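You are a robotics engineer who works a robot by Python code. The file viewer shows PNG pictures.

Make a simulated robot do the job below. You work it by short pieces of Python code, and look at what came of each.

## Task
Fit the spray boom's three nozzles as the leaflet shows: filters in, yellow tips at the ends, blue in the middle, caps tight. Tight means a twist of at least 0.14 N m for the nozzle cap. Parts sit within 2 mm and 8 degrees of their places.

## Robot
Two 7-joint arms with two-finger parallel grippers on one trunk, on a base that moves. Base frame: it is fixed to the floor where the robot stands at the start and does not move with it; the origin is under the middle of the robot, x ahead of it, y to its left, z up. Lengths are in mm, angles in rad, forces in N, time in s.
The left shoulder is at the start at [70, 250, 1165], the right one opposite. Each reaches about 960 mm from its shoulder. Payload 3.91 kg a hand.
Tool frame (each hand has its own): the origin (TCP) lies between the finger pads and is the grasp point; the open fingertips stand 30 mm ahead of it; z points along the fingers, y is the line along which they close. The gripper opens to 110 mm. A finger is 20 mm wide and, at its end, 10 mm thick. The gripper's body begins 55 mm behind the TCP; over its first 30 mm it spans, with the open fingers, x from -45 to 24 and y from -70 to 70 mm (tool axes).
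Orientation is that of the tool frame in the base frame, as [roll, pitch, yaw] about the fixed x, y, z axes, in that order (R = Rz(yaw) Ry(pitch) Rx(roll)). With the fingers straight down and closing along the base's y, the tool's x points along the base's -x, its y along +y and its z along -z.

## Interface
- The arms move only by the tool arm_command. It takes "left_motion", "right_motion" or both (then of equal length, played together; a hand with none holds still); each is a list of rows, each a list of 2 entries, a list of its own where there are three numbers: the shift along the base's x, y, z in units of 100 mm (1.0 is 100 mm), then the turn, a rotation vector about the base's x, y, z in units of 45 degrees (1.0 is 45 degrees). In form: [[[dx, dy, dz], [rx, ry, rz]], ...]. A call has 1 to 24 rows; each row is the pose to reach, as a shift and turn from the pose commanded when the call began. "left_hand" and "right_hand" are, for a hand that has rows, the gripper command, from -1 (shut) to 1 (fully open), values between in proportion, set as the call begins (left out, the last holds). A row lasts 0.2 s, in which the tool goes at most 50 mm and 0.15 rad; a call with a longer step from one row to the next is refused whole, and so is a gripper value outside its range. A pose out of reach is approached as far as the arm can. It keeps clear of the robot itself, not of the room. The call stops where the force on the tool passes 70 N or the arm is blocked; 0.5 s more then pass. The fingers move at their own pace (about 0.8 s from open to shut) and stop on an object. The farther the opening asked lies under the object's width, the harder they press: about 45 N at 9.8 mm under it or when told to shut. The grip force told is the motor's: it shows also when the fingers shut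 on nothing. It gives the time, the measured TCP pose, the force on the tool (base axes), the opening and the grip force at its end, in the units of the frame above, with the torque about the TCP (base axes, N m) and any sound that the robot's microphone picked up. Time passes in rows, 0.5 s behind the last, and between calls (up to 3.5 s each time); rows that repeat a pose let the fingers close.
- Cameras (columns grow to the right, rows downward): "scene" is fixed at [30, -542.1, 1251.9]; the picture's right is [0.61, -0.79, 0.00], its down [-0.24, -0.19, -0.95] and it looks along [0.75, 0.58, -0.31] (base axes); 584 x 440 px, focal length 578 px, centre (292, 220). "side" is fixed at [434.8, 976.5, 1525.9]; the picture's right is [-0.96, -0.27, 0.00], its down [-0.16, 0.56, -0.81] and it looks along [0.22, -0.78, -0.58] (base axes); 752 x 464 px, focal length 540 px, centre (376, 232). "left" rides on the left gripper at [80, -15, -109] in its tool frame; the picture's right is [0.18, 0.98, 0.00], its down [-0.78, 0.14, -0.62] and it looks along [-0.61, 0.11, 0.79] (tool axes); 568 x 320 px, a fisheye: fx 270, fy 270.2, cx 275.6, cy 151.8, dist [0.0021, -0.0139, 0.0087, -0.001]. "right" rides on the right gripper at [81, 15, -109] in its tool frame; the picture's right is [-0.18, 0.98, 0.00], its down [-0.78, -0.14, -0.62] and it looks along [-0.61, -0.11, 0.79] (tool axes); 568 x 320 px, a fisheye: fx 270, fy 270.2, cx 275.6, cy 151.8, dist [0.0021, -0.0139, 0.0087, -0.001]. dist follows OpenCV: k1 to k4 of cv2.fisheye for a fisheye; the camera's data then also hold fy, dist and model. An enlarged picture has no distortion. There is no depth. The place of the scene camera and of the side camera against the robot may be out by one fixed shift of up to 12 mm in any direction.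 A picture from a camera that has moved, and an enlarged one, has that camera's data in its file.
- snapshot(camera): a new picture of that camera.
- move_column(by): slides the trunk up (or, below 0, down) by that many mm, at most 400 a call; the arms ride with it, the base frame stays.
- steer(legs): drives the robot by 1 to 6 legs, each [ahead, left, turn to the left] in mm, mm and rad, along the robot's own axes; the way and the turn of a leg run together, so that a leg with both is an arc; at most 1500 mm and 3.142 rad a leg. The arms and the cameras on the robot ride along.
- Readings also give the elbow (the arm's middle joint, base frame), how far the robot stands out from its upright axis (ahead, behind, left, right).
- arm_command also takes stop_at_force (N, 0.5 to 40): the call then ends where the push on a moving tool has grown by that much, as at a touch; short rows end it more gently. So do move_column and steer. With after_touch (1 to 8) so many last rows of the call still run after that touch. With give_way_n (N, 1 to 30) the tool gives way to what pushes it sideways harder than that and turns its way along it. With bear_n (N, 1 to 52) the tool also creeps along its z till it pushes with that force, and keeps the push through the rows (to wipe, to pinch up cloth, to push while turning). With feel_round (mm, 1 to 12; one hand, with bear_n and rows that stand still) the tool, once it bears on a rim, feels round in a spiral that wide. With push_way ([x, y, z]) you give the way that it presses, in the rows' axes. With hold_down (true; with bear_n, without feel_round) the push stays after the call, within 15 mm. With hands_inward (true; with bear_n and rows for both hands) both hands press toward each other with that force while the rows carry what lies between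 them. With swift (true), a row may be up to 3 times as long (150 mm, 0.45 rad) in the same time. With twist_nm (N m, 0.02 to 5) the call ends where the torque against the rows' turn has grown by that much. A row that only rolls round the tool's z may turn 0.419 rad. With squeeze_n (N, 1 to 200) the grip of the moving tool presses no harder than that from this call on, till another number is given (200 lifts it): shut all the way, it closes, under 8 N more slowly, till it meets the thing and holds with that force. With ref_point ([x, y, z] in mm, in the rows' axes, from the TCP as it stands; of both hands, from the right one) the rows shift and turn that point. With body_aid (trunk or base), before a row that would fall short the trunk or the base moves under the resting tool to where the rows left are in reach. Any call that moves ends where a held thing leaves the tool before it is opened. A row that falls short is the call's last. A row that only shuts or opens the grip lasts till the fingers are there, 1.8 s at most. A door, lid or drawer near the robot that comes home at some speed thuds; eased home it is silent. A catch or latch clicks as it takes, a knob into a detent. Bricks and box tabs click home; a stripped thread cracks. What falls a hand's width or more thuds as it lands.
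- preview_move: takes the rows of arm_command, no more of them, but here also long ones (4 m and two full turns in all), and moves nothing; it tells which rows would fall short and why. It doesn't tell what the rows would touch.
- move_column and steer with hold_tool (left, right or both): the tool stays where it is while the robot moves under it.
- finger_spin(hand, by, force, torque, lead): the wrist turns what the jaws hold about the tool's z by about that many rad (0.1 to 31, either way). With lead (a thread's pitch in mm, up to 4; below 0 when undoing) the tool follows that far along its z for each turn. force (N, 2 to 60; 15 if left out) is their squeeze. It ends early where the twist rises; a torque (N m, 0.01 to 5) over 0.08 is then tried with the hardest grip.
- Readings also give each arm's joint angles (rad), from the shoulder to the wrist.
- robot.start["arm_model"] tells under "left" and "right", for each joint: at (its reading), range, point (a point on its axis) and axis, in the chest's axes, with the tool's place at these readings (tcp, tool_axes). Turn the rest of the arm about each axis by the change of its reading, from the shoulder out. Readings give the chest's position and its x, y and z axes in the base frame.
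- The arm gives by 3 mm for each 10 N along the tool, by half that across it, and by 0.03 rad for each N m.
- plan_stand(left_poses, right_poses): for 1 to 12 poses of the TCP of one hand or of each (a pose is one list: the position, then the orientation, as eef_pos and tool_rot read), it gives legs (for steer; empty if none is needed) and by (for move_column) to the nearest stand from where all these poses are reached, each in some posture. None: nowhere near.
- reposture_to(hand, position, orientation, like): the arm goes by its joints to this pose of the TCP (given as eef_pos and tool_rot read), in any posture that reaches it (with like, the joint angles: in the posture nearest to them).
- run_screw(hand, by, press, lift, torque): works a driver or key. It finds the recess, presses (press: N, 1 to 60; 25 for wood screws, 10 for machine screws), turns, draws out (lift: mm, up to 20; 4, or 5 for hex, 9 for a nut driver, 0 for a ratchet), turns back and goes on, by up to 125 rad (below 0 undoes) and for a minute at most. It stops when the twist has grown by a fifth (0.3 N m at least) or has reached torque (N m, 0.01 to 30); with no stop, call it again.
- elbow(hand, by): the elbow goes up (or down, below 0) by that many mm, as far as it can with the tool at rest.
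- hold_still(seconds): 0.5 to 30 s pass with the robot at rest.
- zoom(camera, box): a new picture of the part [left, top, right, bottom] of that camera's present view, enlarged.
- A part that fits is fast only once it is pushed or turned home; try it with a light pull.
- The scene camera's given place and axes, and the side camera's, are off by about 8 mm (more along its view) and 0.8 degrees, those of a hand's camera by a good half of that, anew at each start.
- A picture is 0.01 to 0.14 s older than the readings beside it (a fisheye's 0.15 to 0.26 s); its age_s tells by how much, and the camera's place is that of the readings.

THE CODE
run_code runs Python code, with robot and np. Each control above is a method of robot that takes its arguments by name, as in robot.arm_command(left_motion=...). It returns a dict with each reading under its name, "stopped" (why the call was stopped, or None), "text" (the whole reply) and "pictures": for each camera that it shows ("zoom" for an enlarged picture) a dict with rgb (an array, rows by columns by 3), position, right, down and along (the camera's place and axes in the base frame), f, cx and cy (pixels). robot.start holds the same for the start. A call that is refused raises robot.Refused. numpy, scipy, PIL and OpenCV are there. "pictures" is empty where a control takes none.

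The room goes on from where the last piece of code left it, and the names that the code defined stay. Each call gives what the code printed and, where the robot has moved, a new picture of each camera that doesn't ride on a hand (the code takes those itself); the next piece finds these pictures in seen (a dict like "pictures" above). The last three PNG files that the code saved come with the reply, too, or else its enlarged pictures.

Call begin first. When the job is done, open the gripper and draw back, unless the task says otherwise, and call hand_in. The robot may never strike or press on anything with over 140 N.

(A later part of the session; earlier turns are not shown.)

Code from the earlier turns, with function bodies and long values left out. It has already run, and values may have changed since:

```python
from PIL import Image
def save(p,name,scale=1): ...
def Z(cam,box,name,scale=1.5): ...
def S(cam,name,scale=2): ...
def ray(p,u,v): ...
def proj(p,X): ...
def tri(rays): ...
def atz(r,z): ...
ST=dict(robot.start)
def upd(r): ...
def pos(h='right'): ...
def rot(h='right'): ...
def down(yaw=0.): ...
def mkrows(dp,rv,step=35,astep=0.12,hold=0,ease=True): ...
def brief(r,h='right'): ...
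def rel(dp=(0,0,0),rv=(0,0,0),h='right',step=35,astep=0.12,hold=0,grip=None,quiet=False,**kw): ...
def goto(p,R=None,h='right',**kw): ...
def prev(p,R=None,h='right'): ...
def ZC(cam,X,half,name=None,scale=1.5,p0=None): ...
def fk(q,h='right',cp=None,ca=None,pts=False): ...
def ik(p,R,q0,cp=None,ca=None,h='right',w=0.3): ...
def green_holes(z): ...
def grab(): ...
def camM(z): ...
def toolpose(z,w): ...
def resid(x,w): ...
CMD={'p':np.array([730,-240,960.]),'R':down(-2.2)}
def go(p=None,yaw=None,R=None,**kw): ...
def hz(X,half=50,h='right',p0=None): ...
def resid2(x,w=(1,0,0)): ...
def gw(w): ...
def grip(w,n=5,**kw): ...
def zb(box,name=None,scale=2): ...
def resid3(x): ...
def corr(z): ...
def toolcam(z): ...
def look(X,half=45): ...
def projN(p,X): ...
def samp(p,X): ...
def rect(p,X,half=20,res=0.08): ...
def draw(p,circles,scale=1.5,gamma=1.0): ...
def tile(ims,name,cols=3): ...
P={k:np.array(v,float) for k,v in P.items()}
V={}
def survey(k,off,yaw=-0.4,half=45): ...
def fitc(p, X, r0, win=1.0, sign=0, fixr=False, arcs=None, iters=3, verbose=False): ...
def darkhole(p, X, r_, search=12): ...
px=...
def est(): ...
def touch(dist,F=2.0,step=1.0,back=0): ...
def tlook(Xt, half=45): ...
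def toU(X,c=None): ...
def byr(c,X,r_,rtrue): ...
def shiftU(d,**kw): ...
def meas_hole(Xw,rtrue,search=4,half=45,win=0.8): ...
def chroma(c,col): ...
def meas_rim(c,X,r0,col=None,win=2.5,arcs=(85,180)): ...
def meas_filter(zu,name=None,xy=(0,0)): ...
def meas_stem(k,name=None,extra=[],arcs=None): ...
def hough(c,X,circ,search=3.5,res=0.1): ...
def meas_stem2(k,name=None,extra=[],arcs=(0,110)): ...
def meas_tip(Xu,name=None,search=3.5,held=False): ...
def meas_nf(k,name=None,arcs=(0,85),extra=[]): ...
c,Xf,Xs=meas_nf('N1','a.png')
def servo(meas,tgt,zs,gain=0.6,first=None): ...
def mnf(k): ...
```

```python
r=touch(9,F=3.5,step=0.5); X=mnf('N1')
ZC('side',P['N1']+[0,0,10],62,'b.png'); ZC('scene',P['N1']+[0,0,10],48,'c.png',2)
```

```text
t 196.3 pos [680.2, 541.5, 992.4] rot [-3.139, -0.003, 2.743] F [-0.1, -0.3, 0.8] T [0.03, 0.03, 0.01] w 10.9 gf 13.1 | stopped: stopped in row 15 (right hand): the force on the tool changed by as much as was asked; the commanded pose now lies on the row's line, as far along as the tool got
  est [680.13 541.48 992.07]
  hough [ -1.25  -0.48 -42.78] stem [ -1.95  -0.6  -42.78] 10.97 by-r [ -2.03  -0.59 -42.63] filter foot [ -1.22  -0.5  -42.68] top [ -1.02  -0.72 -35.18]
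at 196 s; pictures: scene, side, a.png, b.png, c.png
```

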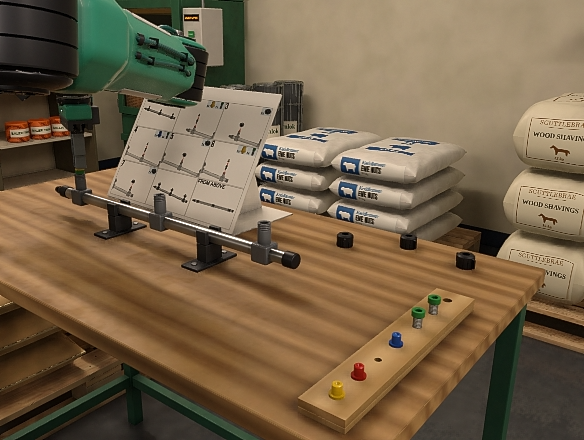

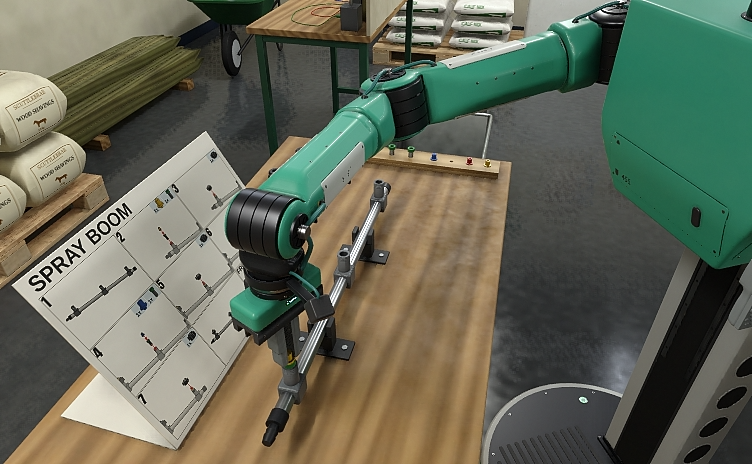

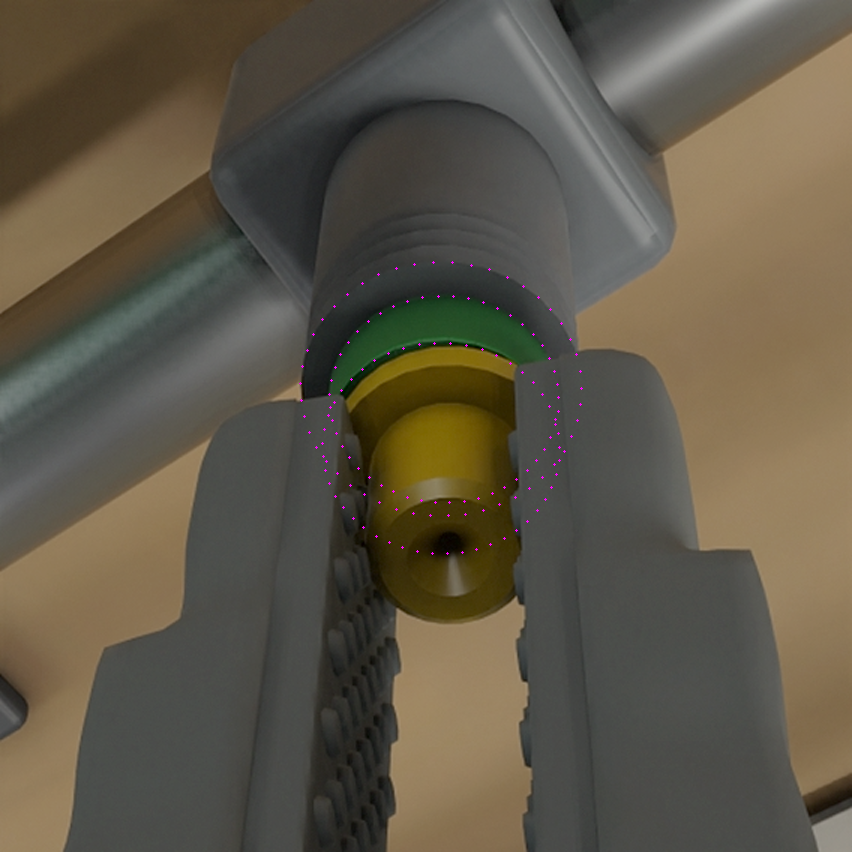

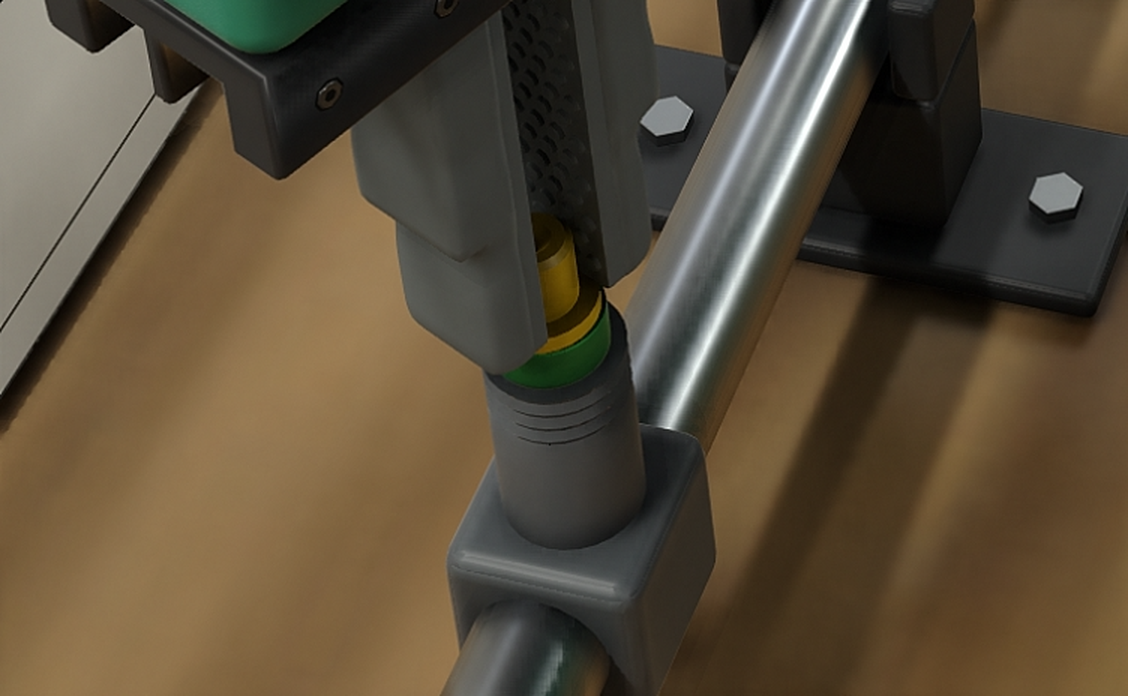

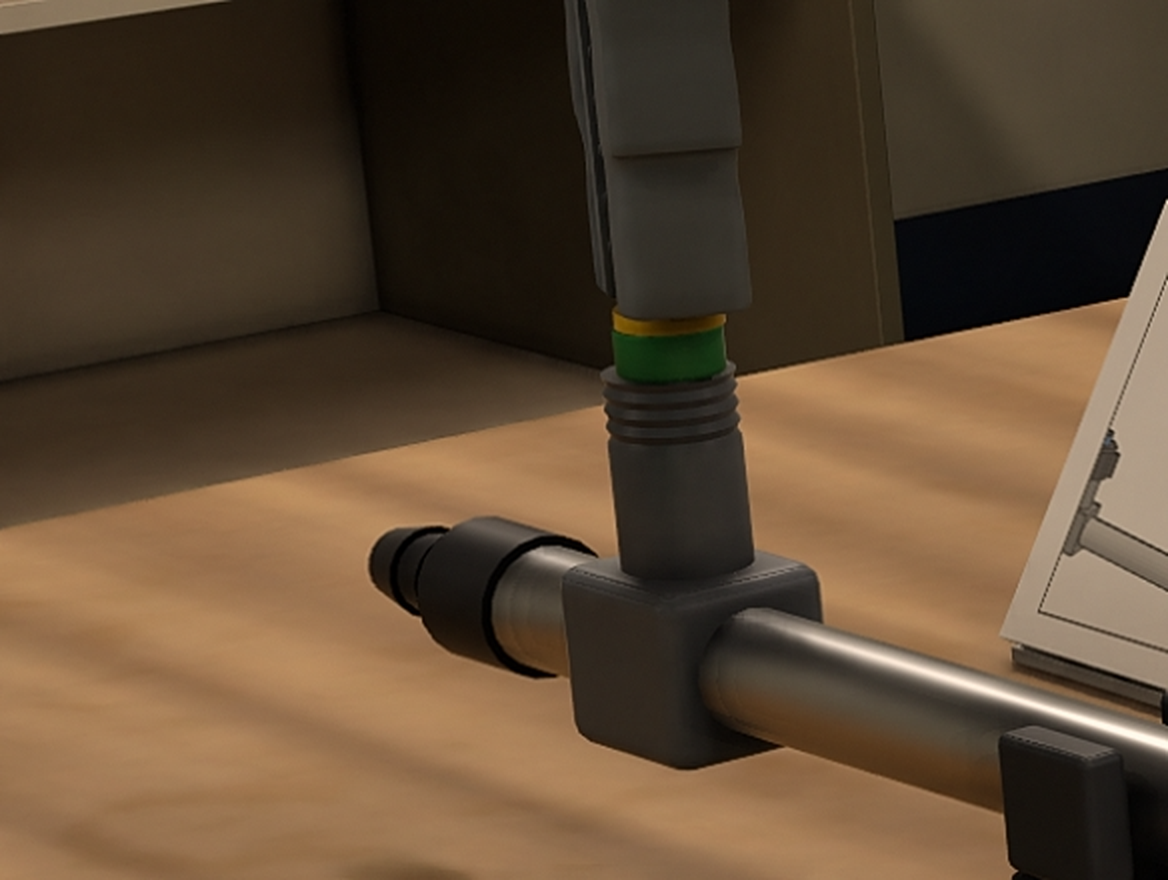

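```python
shiftU([-0.6,-0.3,0]); X=mnf('N1')
grip(26,4); go(CMD['p']+[0,0,22],step=4,hold=2)
c,Xf,Xs=meas_nf('N1'); c,X,Xr=meas_tip(toU(P['N1']+[0,0,23]),'a.png')
ZC('side',P['N1']+[0,0,10],62,'b.png'); ZC('scene',P['N1']+[0,0,10],48,'c.png',2)
```

```text
hough [ -0.72  -0.46 -42.85] stem [ -0.78  -0.4  -42.85] 10.98 by-r [ -0.91  -0.37 -42.59] filter foot [ -0.1   -0.31 -42.75] top [ -0.6   -0.07 -35.25]
t 198.4 pos [679.5, 540.8, 992.1] rot [-3.139, -0.003, 2.743] F [0.5, 0.0, 0.4] T [0.02, 0.0, -0.03] w 26.1 gf 0.0 | stopped: None
t 200.1 pos [681.0, 541.8, 1012.3] rot [-3.139, -0.003, 2.743] F [-0.9, -0.2, 0.0] T [-0.03, -0.02, -0.02] w 26.1 gf 0.0 | stopped: None
  hough [ -1.83  -1.04 -62.98] stem [ -2.32  -1.14 -62.98] 10.93 by-r [ -2.13  -1.18 -63.42] filter foot [ -1.6   -1.09 -62.88] top [ -2.1   -0.82 -55.38]
  tip hough [ -2.3   -0.82 -39.98] body [ -2.97  -0.76 -40.98] 6.06 flange [ -2.35  -0.8  -54.98] 8.94 by-r [ -2.06  -0.86 -40.6 ]
at 200 s; pictures: scene, side, a.png, b.png, c.png
```

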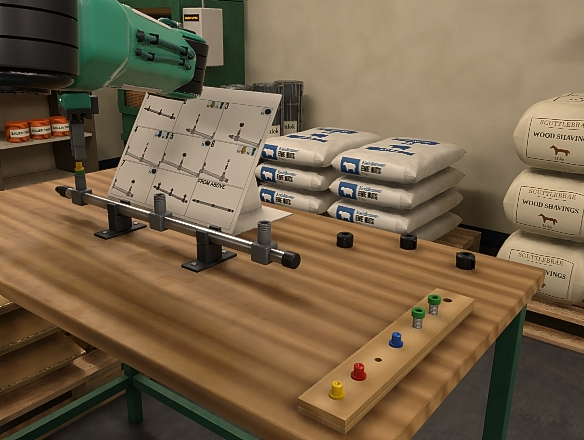

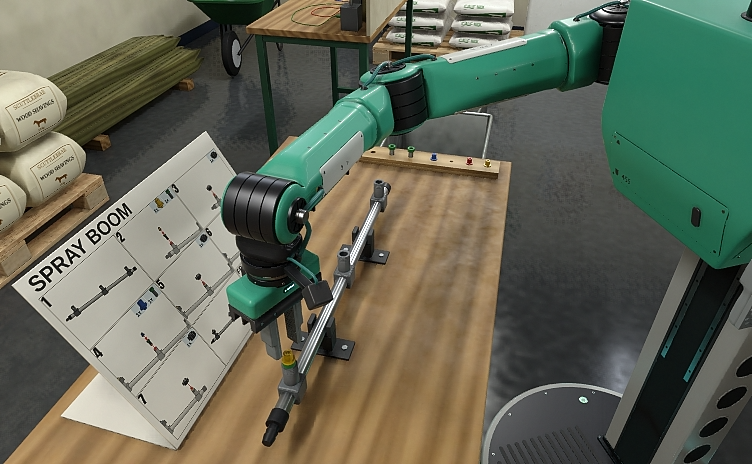

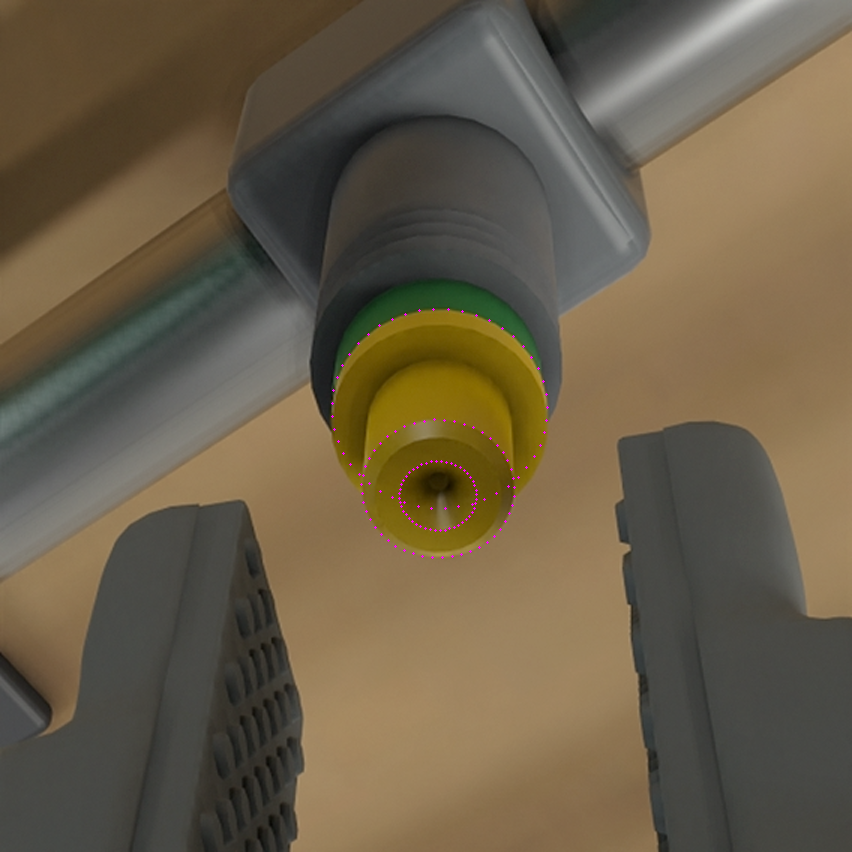

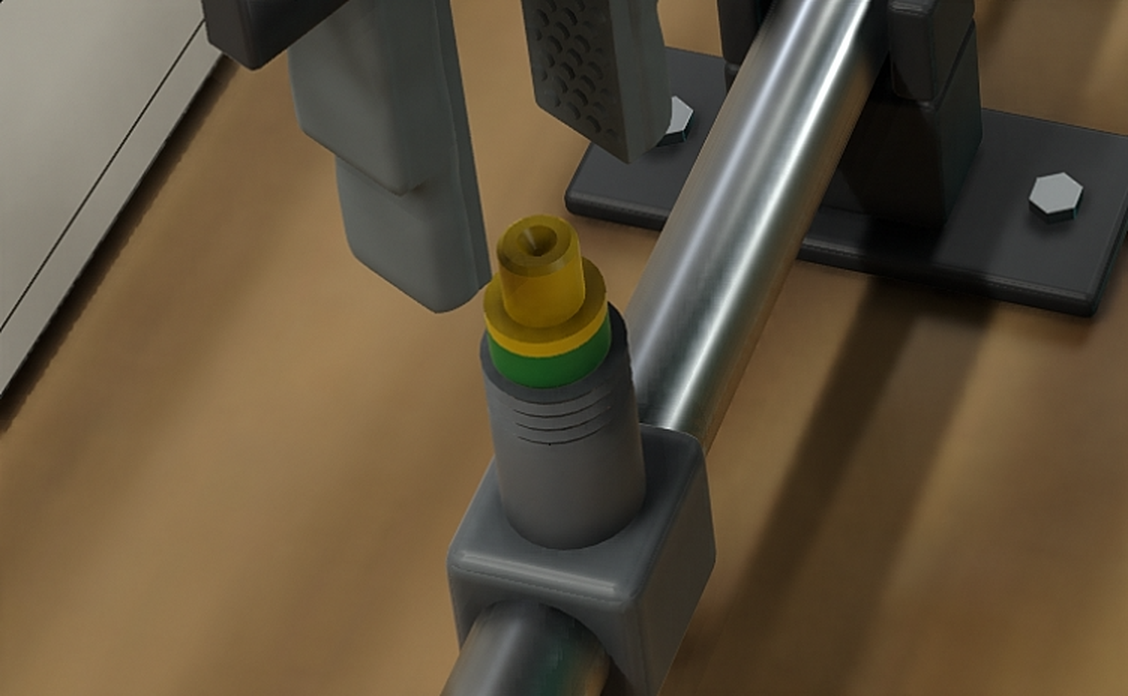

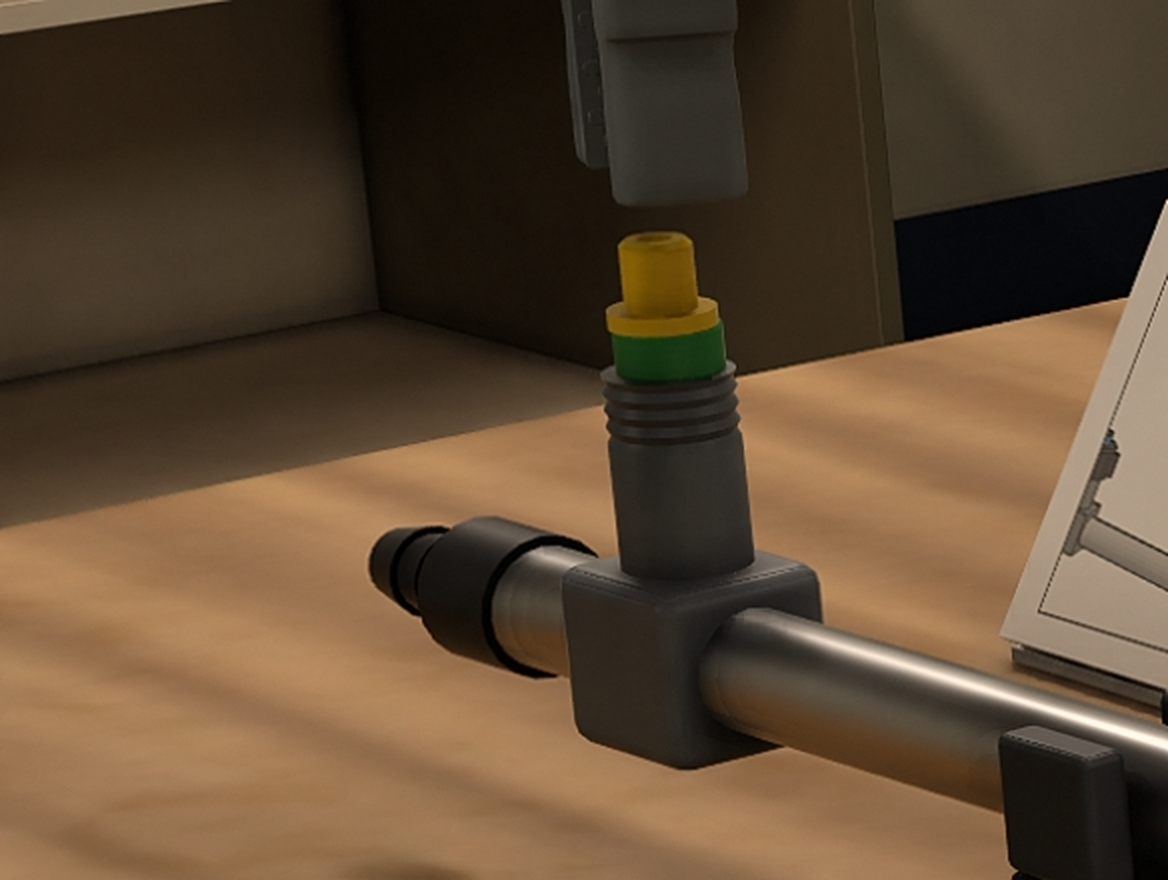

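```python
for k in ['C1','C2','C3']:
    Xs=[]
    for z,uv in zip(V[k],px[k]):
        X=atz(ray(z,*uv),873.0); Xh,rh,e=fitc(z,X,6.8,0.8,1); Xt,rt,et=fitc(z,Xh,13.3,0.8,0); Xb,rb,eb=fitc(z,Xh-[0,0,2.5],16,0.8,0,arcs=(90,180)); Xl,rl,el=fitc(z,Xh-[0,0,23],16,1.5,0,fixr=True,arcs=(0,80))
        print(k,Xh,round(rh,2),Xt-Xh,round(rt,2),Xb-Xh,round(rb,2),Xl-Xh); Xs.append(Xh)
    P[k]=np.mean(Xs,0)
z=V['N2'][0]; Xo=fitc(z,darkhole(z,P['N2']-[0,0,1],7),7,1,1)[0]
for dz in (28,30,32,34,36): print(dz,fitc(z,Xo+[0,0,1-dz],11,1.5,0,fixr=True,arcs=(0,70))[0]-Xo)
go(P['N1']+[0,0,110],quiet=True); go([690,100,1060],quiet=True,grip=gw(56)); go(P['C1']+[-20,-20,170],0.25,quiet=True); go(P['C1']+[0,0,48],step=20,hold=3)
print(ST['right_joint angles'])
```

```text
C1 [908.65  30.78 873.  ] 6.33 [ 0.36 -0.24  0.  ] 13.0 [ 0.33 -0.25 -2.5 ] 15.53 [  0.62  -0.6  -23.  ]
C1 [908.59  30.53 873.  ] 6.65 [0.01 0.   0.  ] 13.01 [-0.03 -0.01 -2.5 ] 15.51 [ -0.01  -0.42 -23.  ]
C2 [979.61 -65.94 873.  ] 6.36 [ 0.33 -0.23  0.  ] 13.03 [ 0.33 -0.27 -2.5 ] 15.54 [  0.68  -0.57 -23.  ]
C2 [979.37 -66.82 873.  ] 6.61 [0. 0. 0.] 12.94 [-0.01 -0.03 -2.5 ] 15.42 [  0.21  -0.48 -23.  ]
C3 [ 958.61 -188.94  873.  ] 6.46 [ 0.18 -0.11  0.  ] 12.95 [ 0.17 -0.13 -2.5 ] 15.46 [  1.02  -1.01 -23.  ]
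C3 [ 958.84 -188.31  873.  ] 6.63 [-0.01  0.01  0.  ] 12.97 [-0.03 -0.02 -2.5 ] 15.45 [ -0.12  -0.76 -23.  ]
28 [ -1.67   1.09 -27.  ]
30 [ -1.15   0.75 -29.  ]
32 [ -0.63   0.41 -31.  ]
34 [ -0.11   0.07 -33.  ]
36 [  0.41  -0.27 -35.  ]
t 209.0 pos [908.1, 29.4, 918.7] rot [-3.142, -0.009, -2.888] F [0.2, 0.1, 0.1] T [0.0, 0.01, -0.01] w 55.8 gf 0.0 | stopped: None
[1.159, 1.045, -1.307, 1.286, -1.735, 1.428, -2.621]
at 209 s; pictures: scene, side
```

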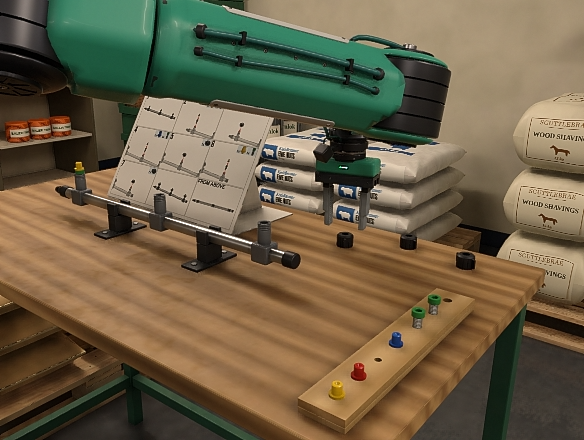

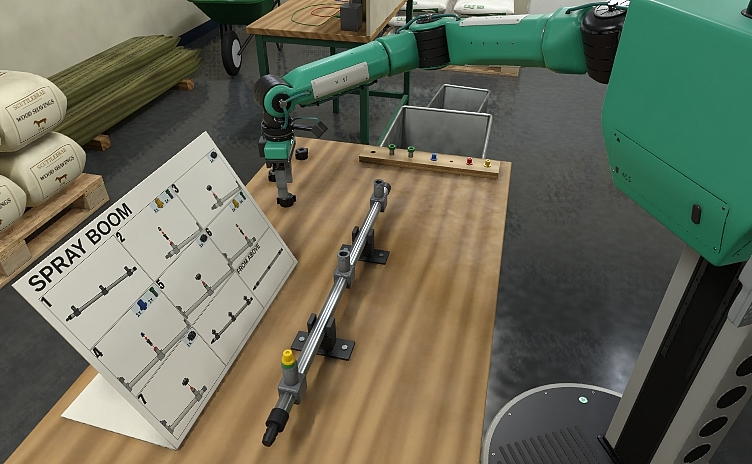

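```python
def meas_cap(Xu,name=None,held=False,search=3.5):
    c=tlook(np.array(Xu)+[0,0,-8],60)
    X=hough(c,Xu,[(6.65,0,(0,180)),(13.0,0,(0,180)),(15.5,-2.5,(0,180))],search)
    Xt,rt,et=fitc(c,X,13.0,0.4,0); Xr=byr(c,Xt,rt,13.0)
    print('  cap hough',X,'top',Xt,round(rt,2),'by-r',Xr)
    if name: Image.fromarray(draw(c,[(Xt,rt),(Xt,6.65),(Xt+[0,0,-2.5],15.5),(Xt+[0,0,-22.5],15.5)],gamma=0.6)).save(name)
    return c,Xt,Xr
def mcap(k):
    c,X,Xr=meas_cap(toU(P[k]),'a.png'); return (X+Xr)/2
X=servo(lambda:mcap('C1'),(0,0),[-32,-20,-13,-12.5])
ZC('scene',P['C1'],48,'c.png')
```

```text
cap hough [  2.15  -0.62 -45.88] top [  2.09  -0.62 -45.88] 13.0 by-r [  2.12  -0.63 -45.94]
  cap hough [ -0.77  -0.59 -34.29] top [ -0.79  -0.63 -34.29] 13.0 by-r [ -0.81  -0.63 -34.25]
  cap hough [ -1.18   1.03 -18.86] top [ -1.19   1.07 -18.86] 12.91 by-r [ -0.65   0.98 -19.76]
  cap hough [  0.45  -0.47 -14.14] top [  0.42  -0.45 -14.14] 13.08 by-r [ -0.07  -0.35 -13.38]
  cap hough [ -0.11  -0.1  -12.48] top [ -0.11  -0.11 -12.48] 13.0 by-r [ -0.14  -0.11 -12.44]
at 214 s; pictures: scene, side, a.png, c.png
```

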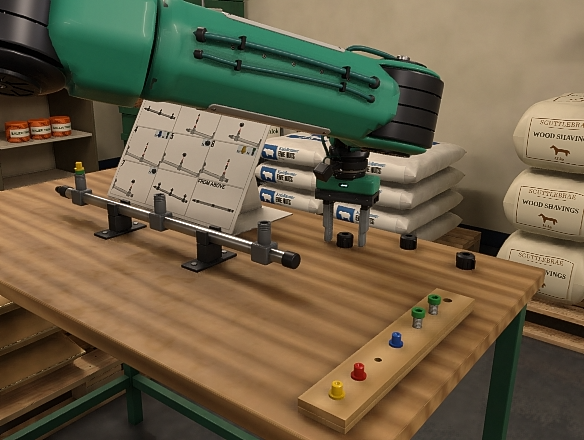

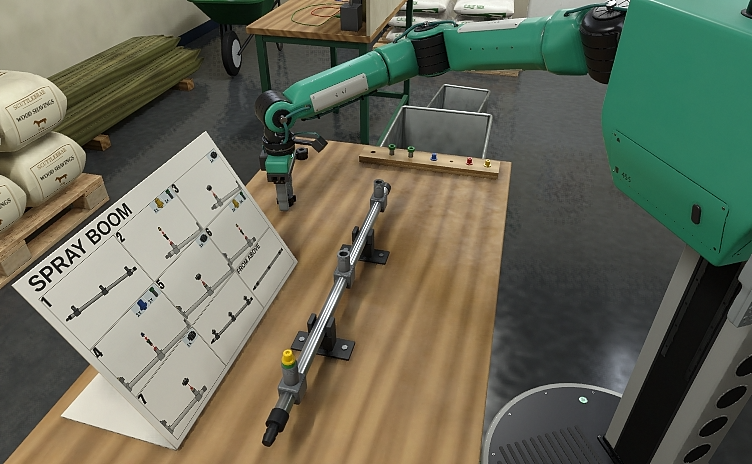

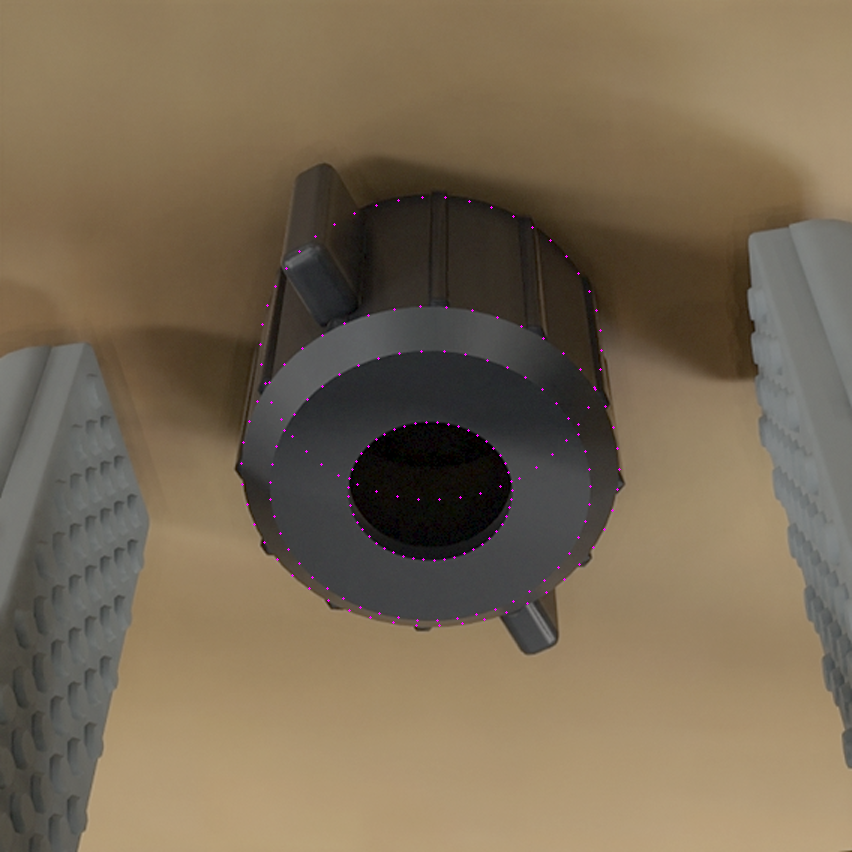

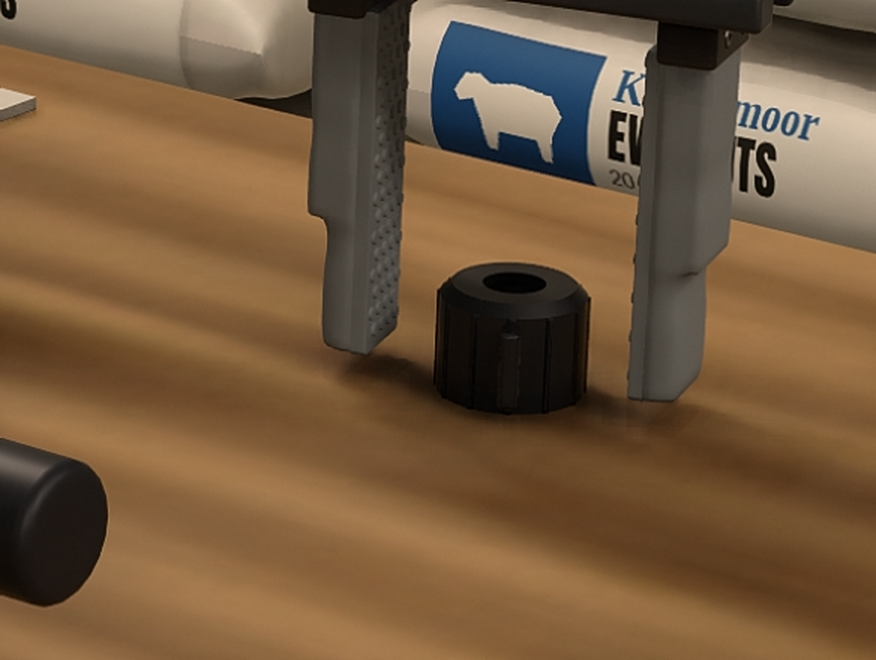

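```python
r=grip(0,9,squeeze_n=14); meas_cap([0,0,-12.5])
go(CMD['p']+[0,0,15],step=4,quiet=True); go(CMD['p']+[0,0,170],quiet=True,hold=1); meas_cap([0,0,-12.5])
go([720,30,1080],-0.4,quiet=True); go(P['N1']+[0,0,125],quiet=True,hold=1); go(P['N1']+[0,0,85],step=10,hold=3)
c,XC,Xr=meas_cap([0,0,-12.5],'b.png')
def meas_full(k,name=None,arcs=(0,80),rim=True):
    Xu=toU(P[k]); c=tlook(Xu+[0,0,0],55); Xu=toU(P[k],c)
    X=hough(c,Xu,[(10.97,-33.5,arcs)]+([(10.97,0,arcs)] if rim else []))
    Xf,rf,ef=fitc(c,X+[0,0,-33.5],10.97,0.4,0,fixr=True,arcs=arcs); Xf=Xf+[0,0,33.5]
    s='  hough %s foot %s'%(X,Xf)
    if rim:
        Xo,ro,eo=fitc(c,X,10.97,0.4,0,arcs=arcs); s+=' rim %s %.2f by-r %s'%(Xo,ro,byr(c,Xo,ro,10.96))
    print(s)
    if name: Image.fromarray(draw(c,[(Xf,10.97),(Xf-[0,0,33.5],10.97),(Xf+[0,0,23],3)],gamma=0.6)).save(name)
    return c,Xf
c,Xf=meas_full('N1','a.png')
ZC('scene',P['N1']+[0,0,25],48,'c.png',2)
```

```text
t 217.8 pos [909.3, 30.6, 884.4] rot [-3.137, -0.008, -2.887] F [-0.2, -0.1, -0.1] T [0.01, 0.02, 0.01] w 30.2 gf 12.5 | stopped: None
  cap hough [  0.2  -0.1 -12.5] top [  0.22  -0.06 -12.5 ] 13.01 by-r [  0.13  -0.05 -12.36]
  cap hough [  0.3   0.  -12.5] top [  0.23  -0.06 -12.5 ] 13.02 by-r [  0.12  -0.04 -12.34]
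t 228.1 pos [676.9, 540.5, 1033.7] rot [-3.135, -0.004, 2.748] F [0.2, 0.4, 0.2] T [-0.01, -0.04, 0.01] w 30.2 gf 12.7 | stopped: None
  cap hough [  0.3   0.  -12.5] top [  0.26  -0.07 -12.5 ] 13.01 by-r [  0.17  -0.05 -12.36]
  hough [  2.33   0.49 -85.52] foot [  2.2    0.54 -85.52] rim [  2.42   0.28 -85.52] 11.04 by-r [  1.8    0.39 -84.04]
at 228 s; pictures: scene, side, b.png, a.png, c.png
```

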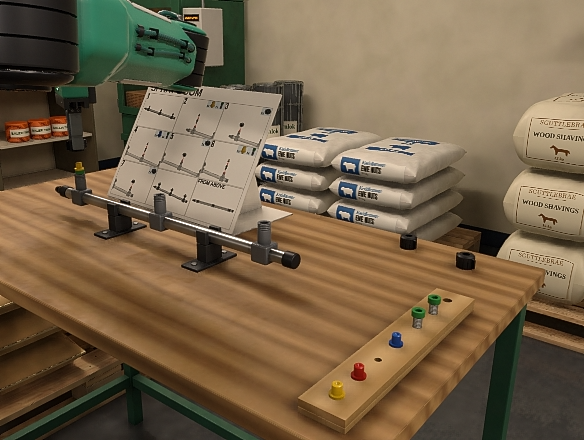

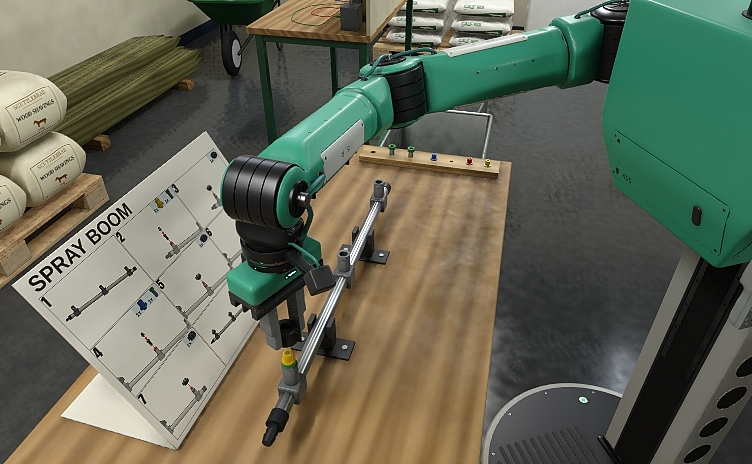

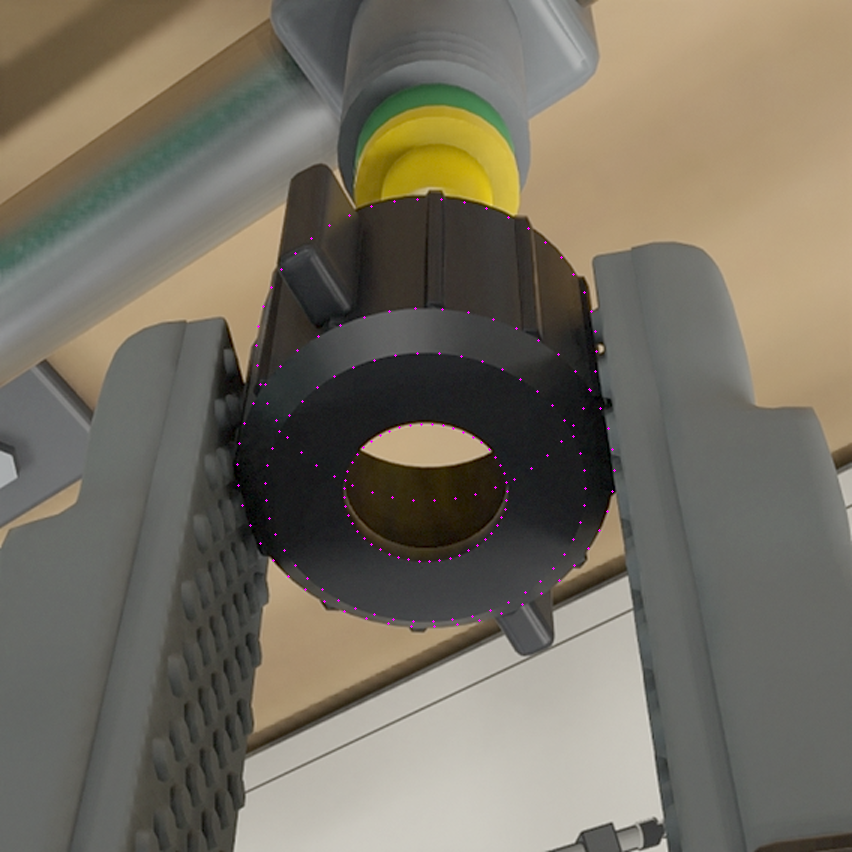

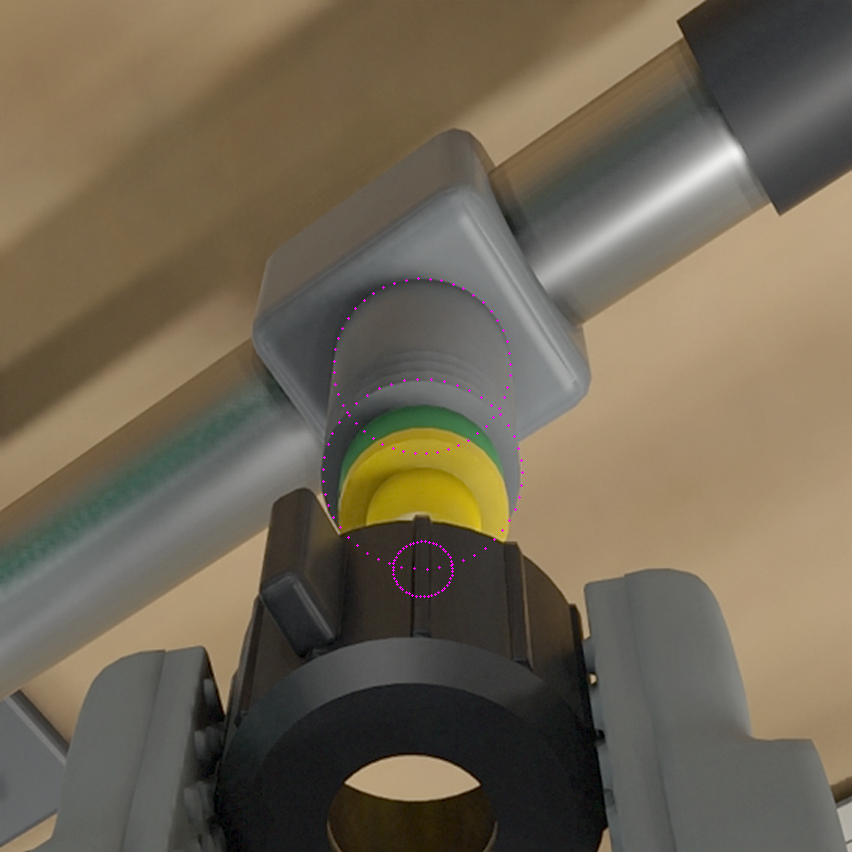

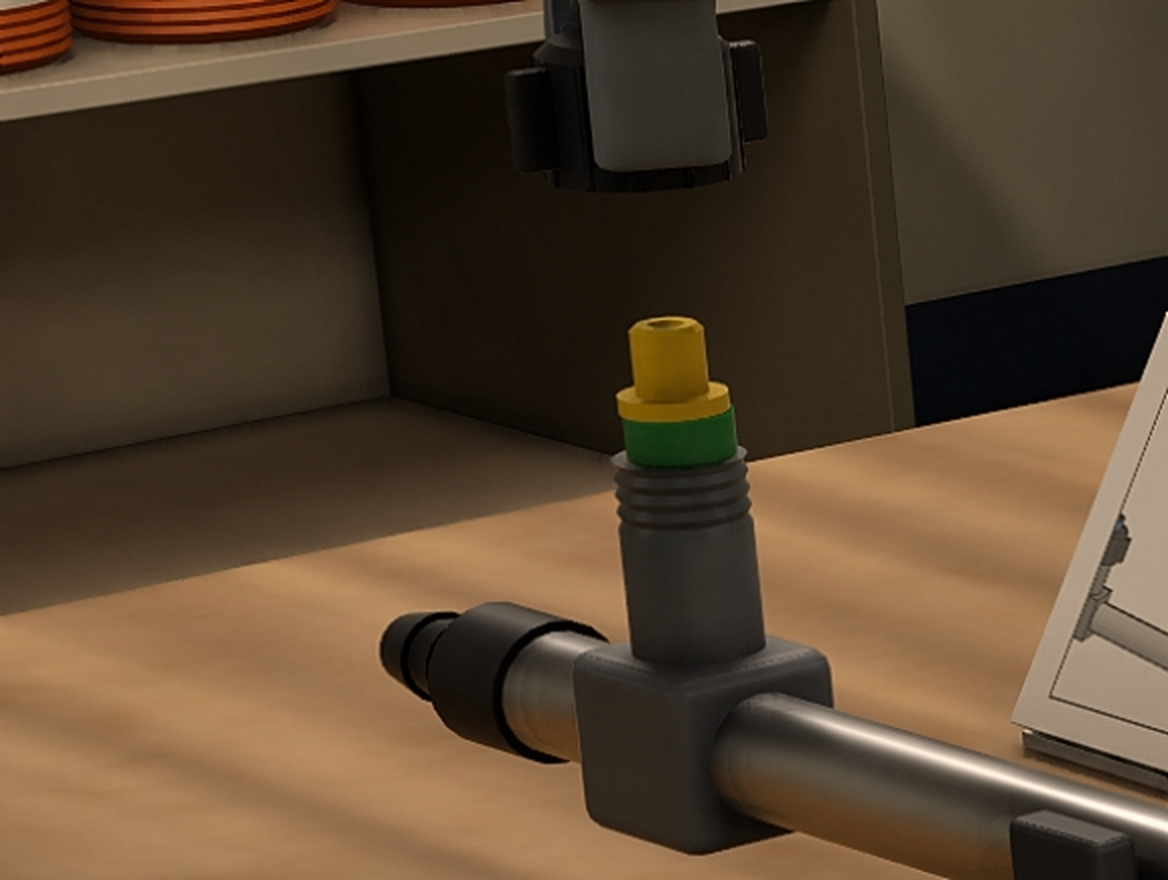

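```python
def mfull(k):
    rim=toU(P[k])[2]<-56
    c,Xf=meas_full(k,'a.png',arcs=(0,75),rim=rim); return Xf
X=servo(lambda:mfull('N1'),(0.0,0.0),[-68,-60,-52,-46,-42],first=Xf)
print(ST['right_force'])
ZC('side',P['N1']+[0,0,10],62,'b.png'); ZC('scene',P['N1']+[0,0,10],48,'c.png',2)
```

```text
hough [ -1.08   0.05 -66.9 ] foot [ -1.13   0.26 -66.9 ] rim [ -1.06  -0.01 -66.9 ] 10.95 by-r [ -1.01  -0.02 -67.  ]
  hough [ -0.02  -0.61 -61.24] foot [ -0.34  -0.32 -61.24] rim [ -0.18  -0.6  -61.24] 10.96 by-r [ -0.16  -0.6  -61.3 ]
  hough [  0.51   0.58 -51.71] foot [  0.37   0.52 -51.71]
  hough [  0.33  -0.09 -46.31] foot [  0.2   -0.18 -46.31]
  hough [ -0.04  -0.21 -41.47] foot [ -0.15  -0.34 -41.47]
[-0.2, 0.9, -0.3]
at 234 s; pictures: scene, side, a.png, b.png, c.png
```

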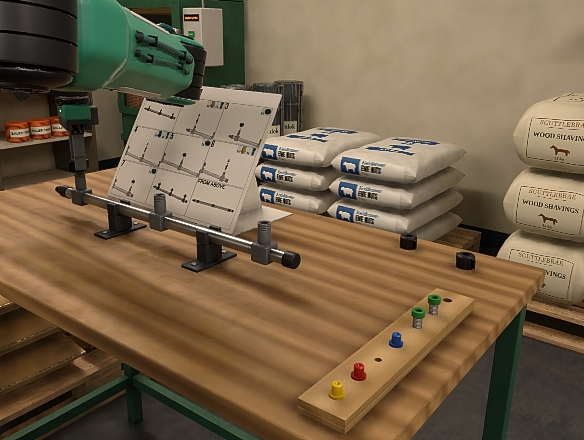

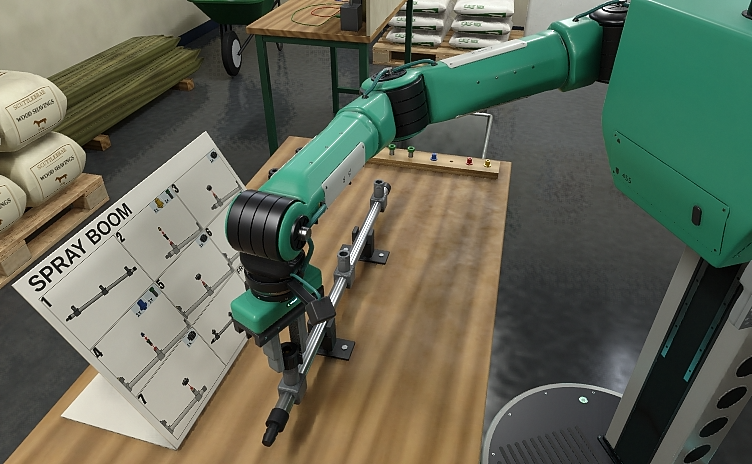

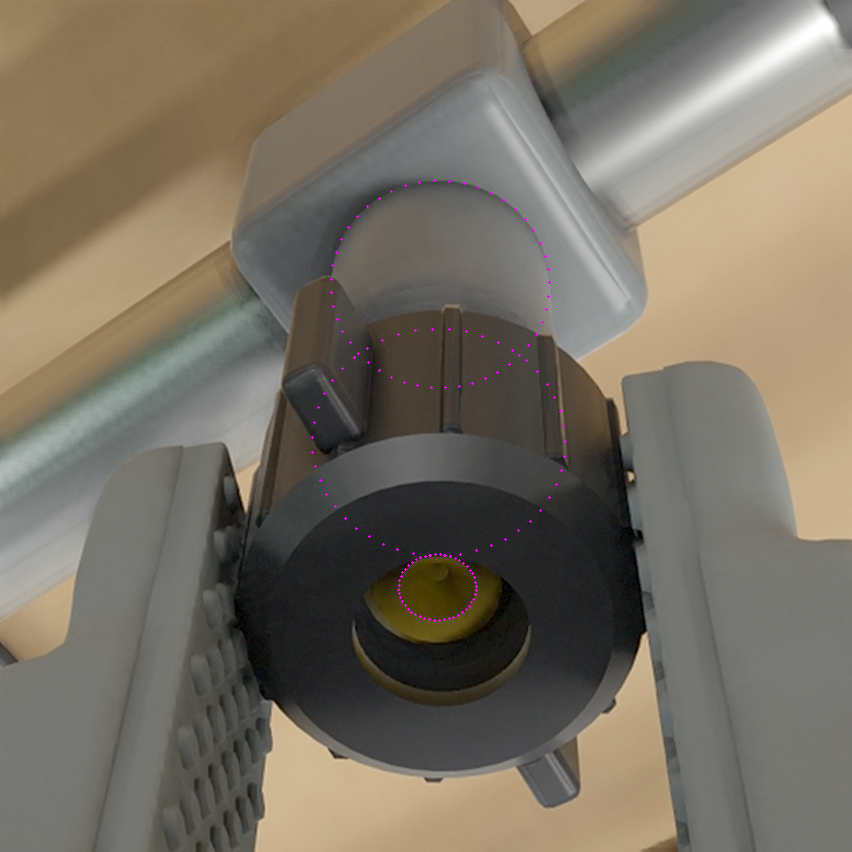

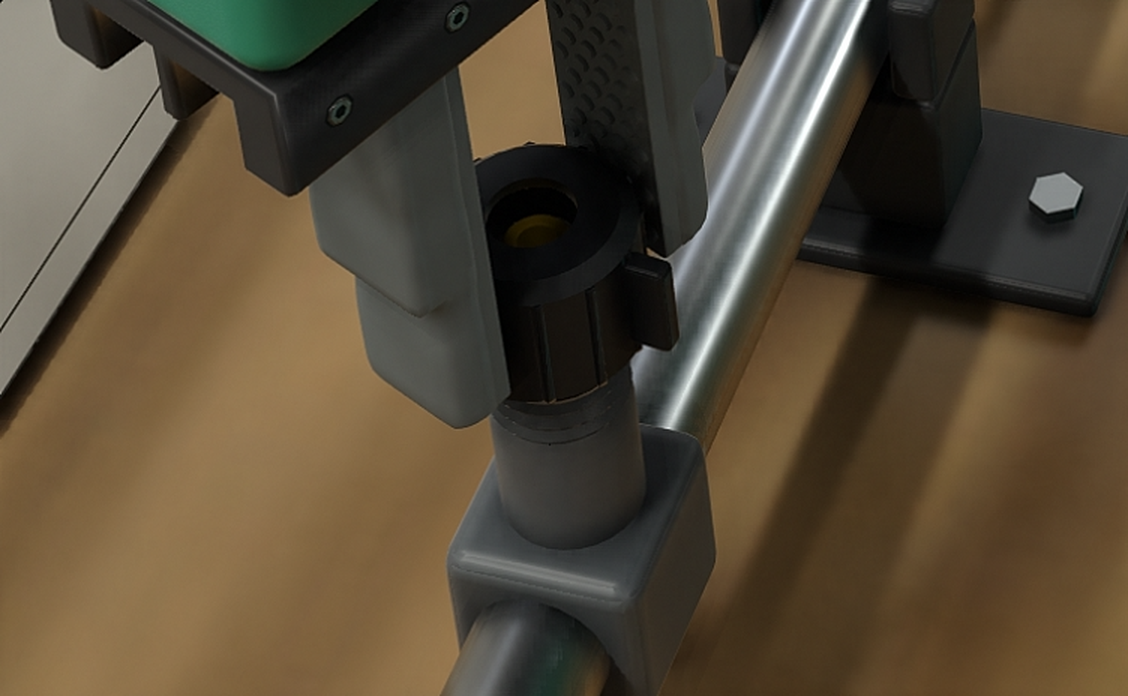

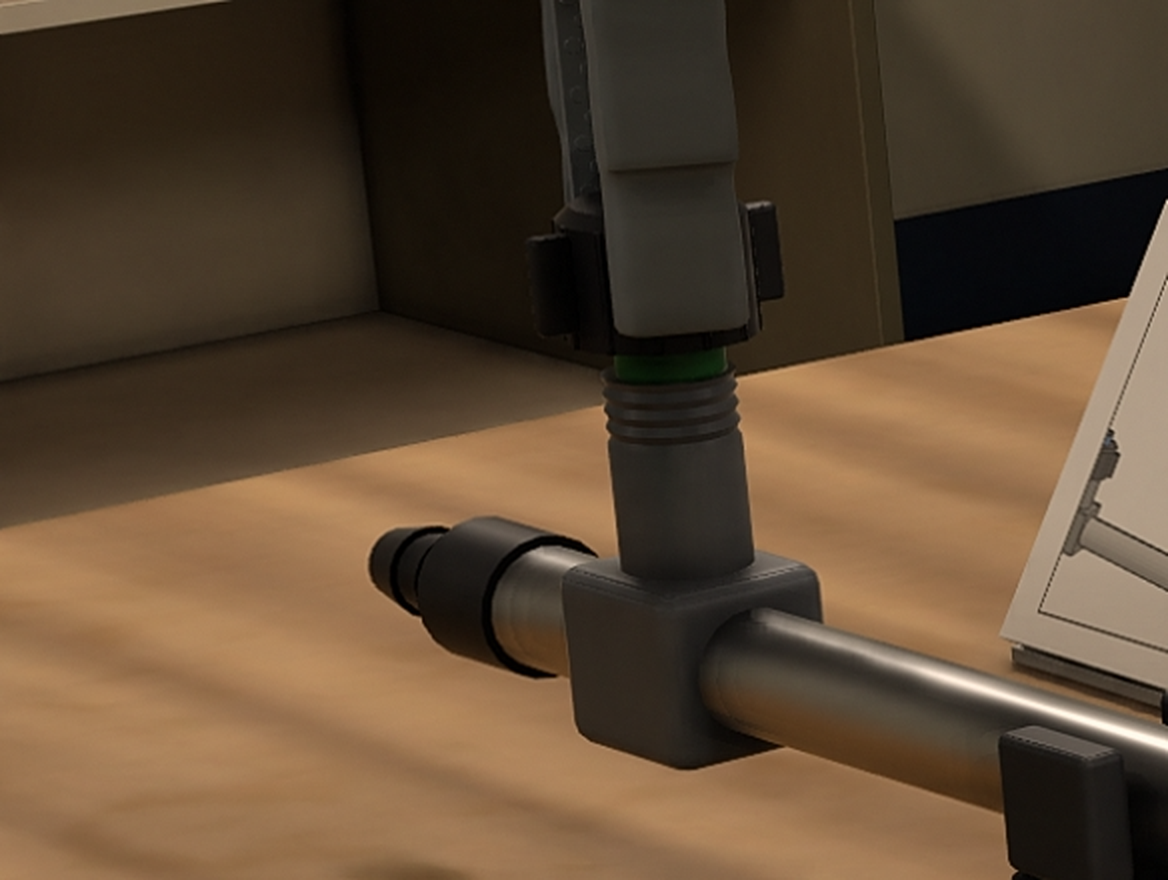

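```python
shiftU([0,-0.15,-0.5])
r=touch(12,F=3.5,step=0.5); X=mfull('N1'); meas_cap([0,0,-12.5])
ZC('side',P['N1']+[0,0,10],62,'b.png'); ZC('scene',P['N1']+[0,0,10],48,'c.png',2)
```

```text
t 238.8 pos [677.4, 541.7, 981.3] rot [-3.135, -0.004, 2.748] F [-2.1, 0.3, -0.4] T [0.02, 0.05, 0.05] w 30.2 gf 12.7 | stopped: stopped in row 15 (right hand): the force on the tool changed by as much as was asked; the commanded pose now lies on the row's line, as far along as the tool got
  est [677.54 541.97 982.03]
  hough [ -0.15   0.43 -32.74] foot [ -0.13   0.33 -32.74]
  cap hough [  0.   -0.1 -12.5] top [ -0.02  -0.06 -12.5 ] 12.98 by-r [  0.13  -0.09 -12.73]
at 239 s; pictures: scene, side, a.png, b.png, c.png
```

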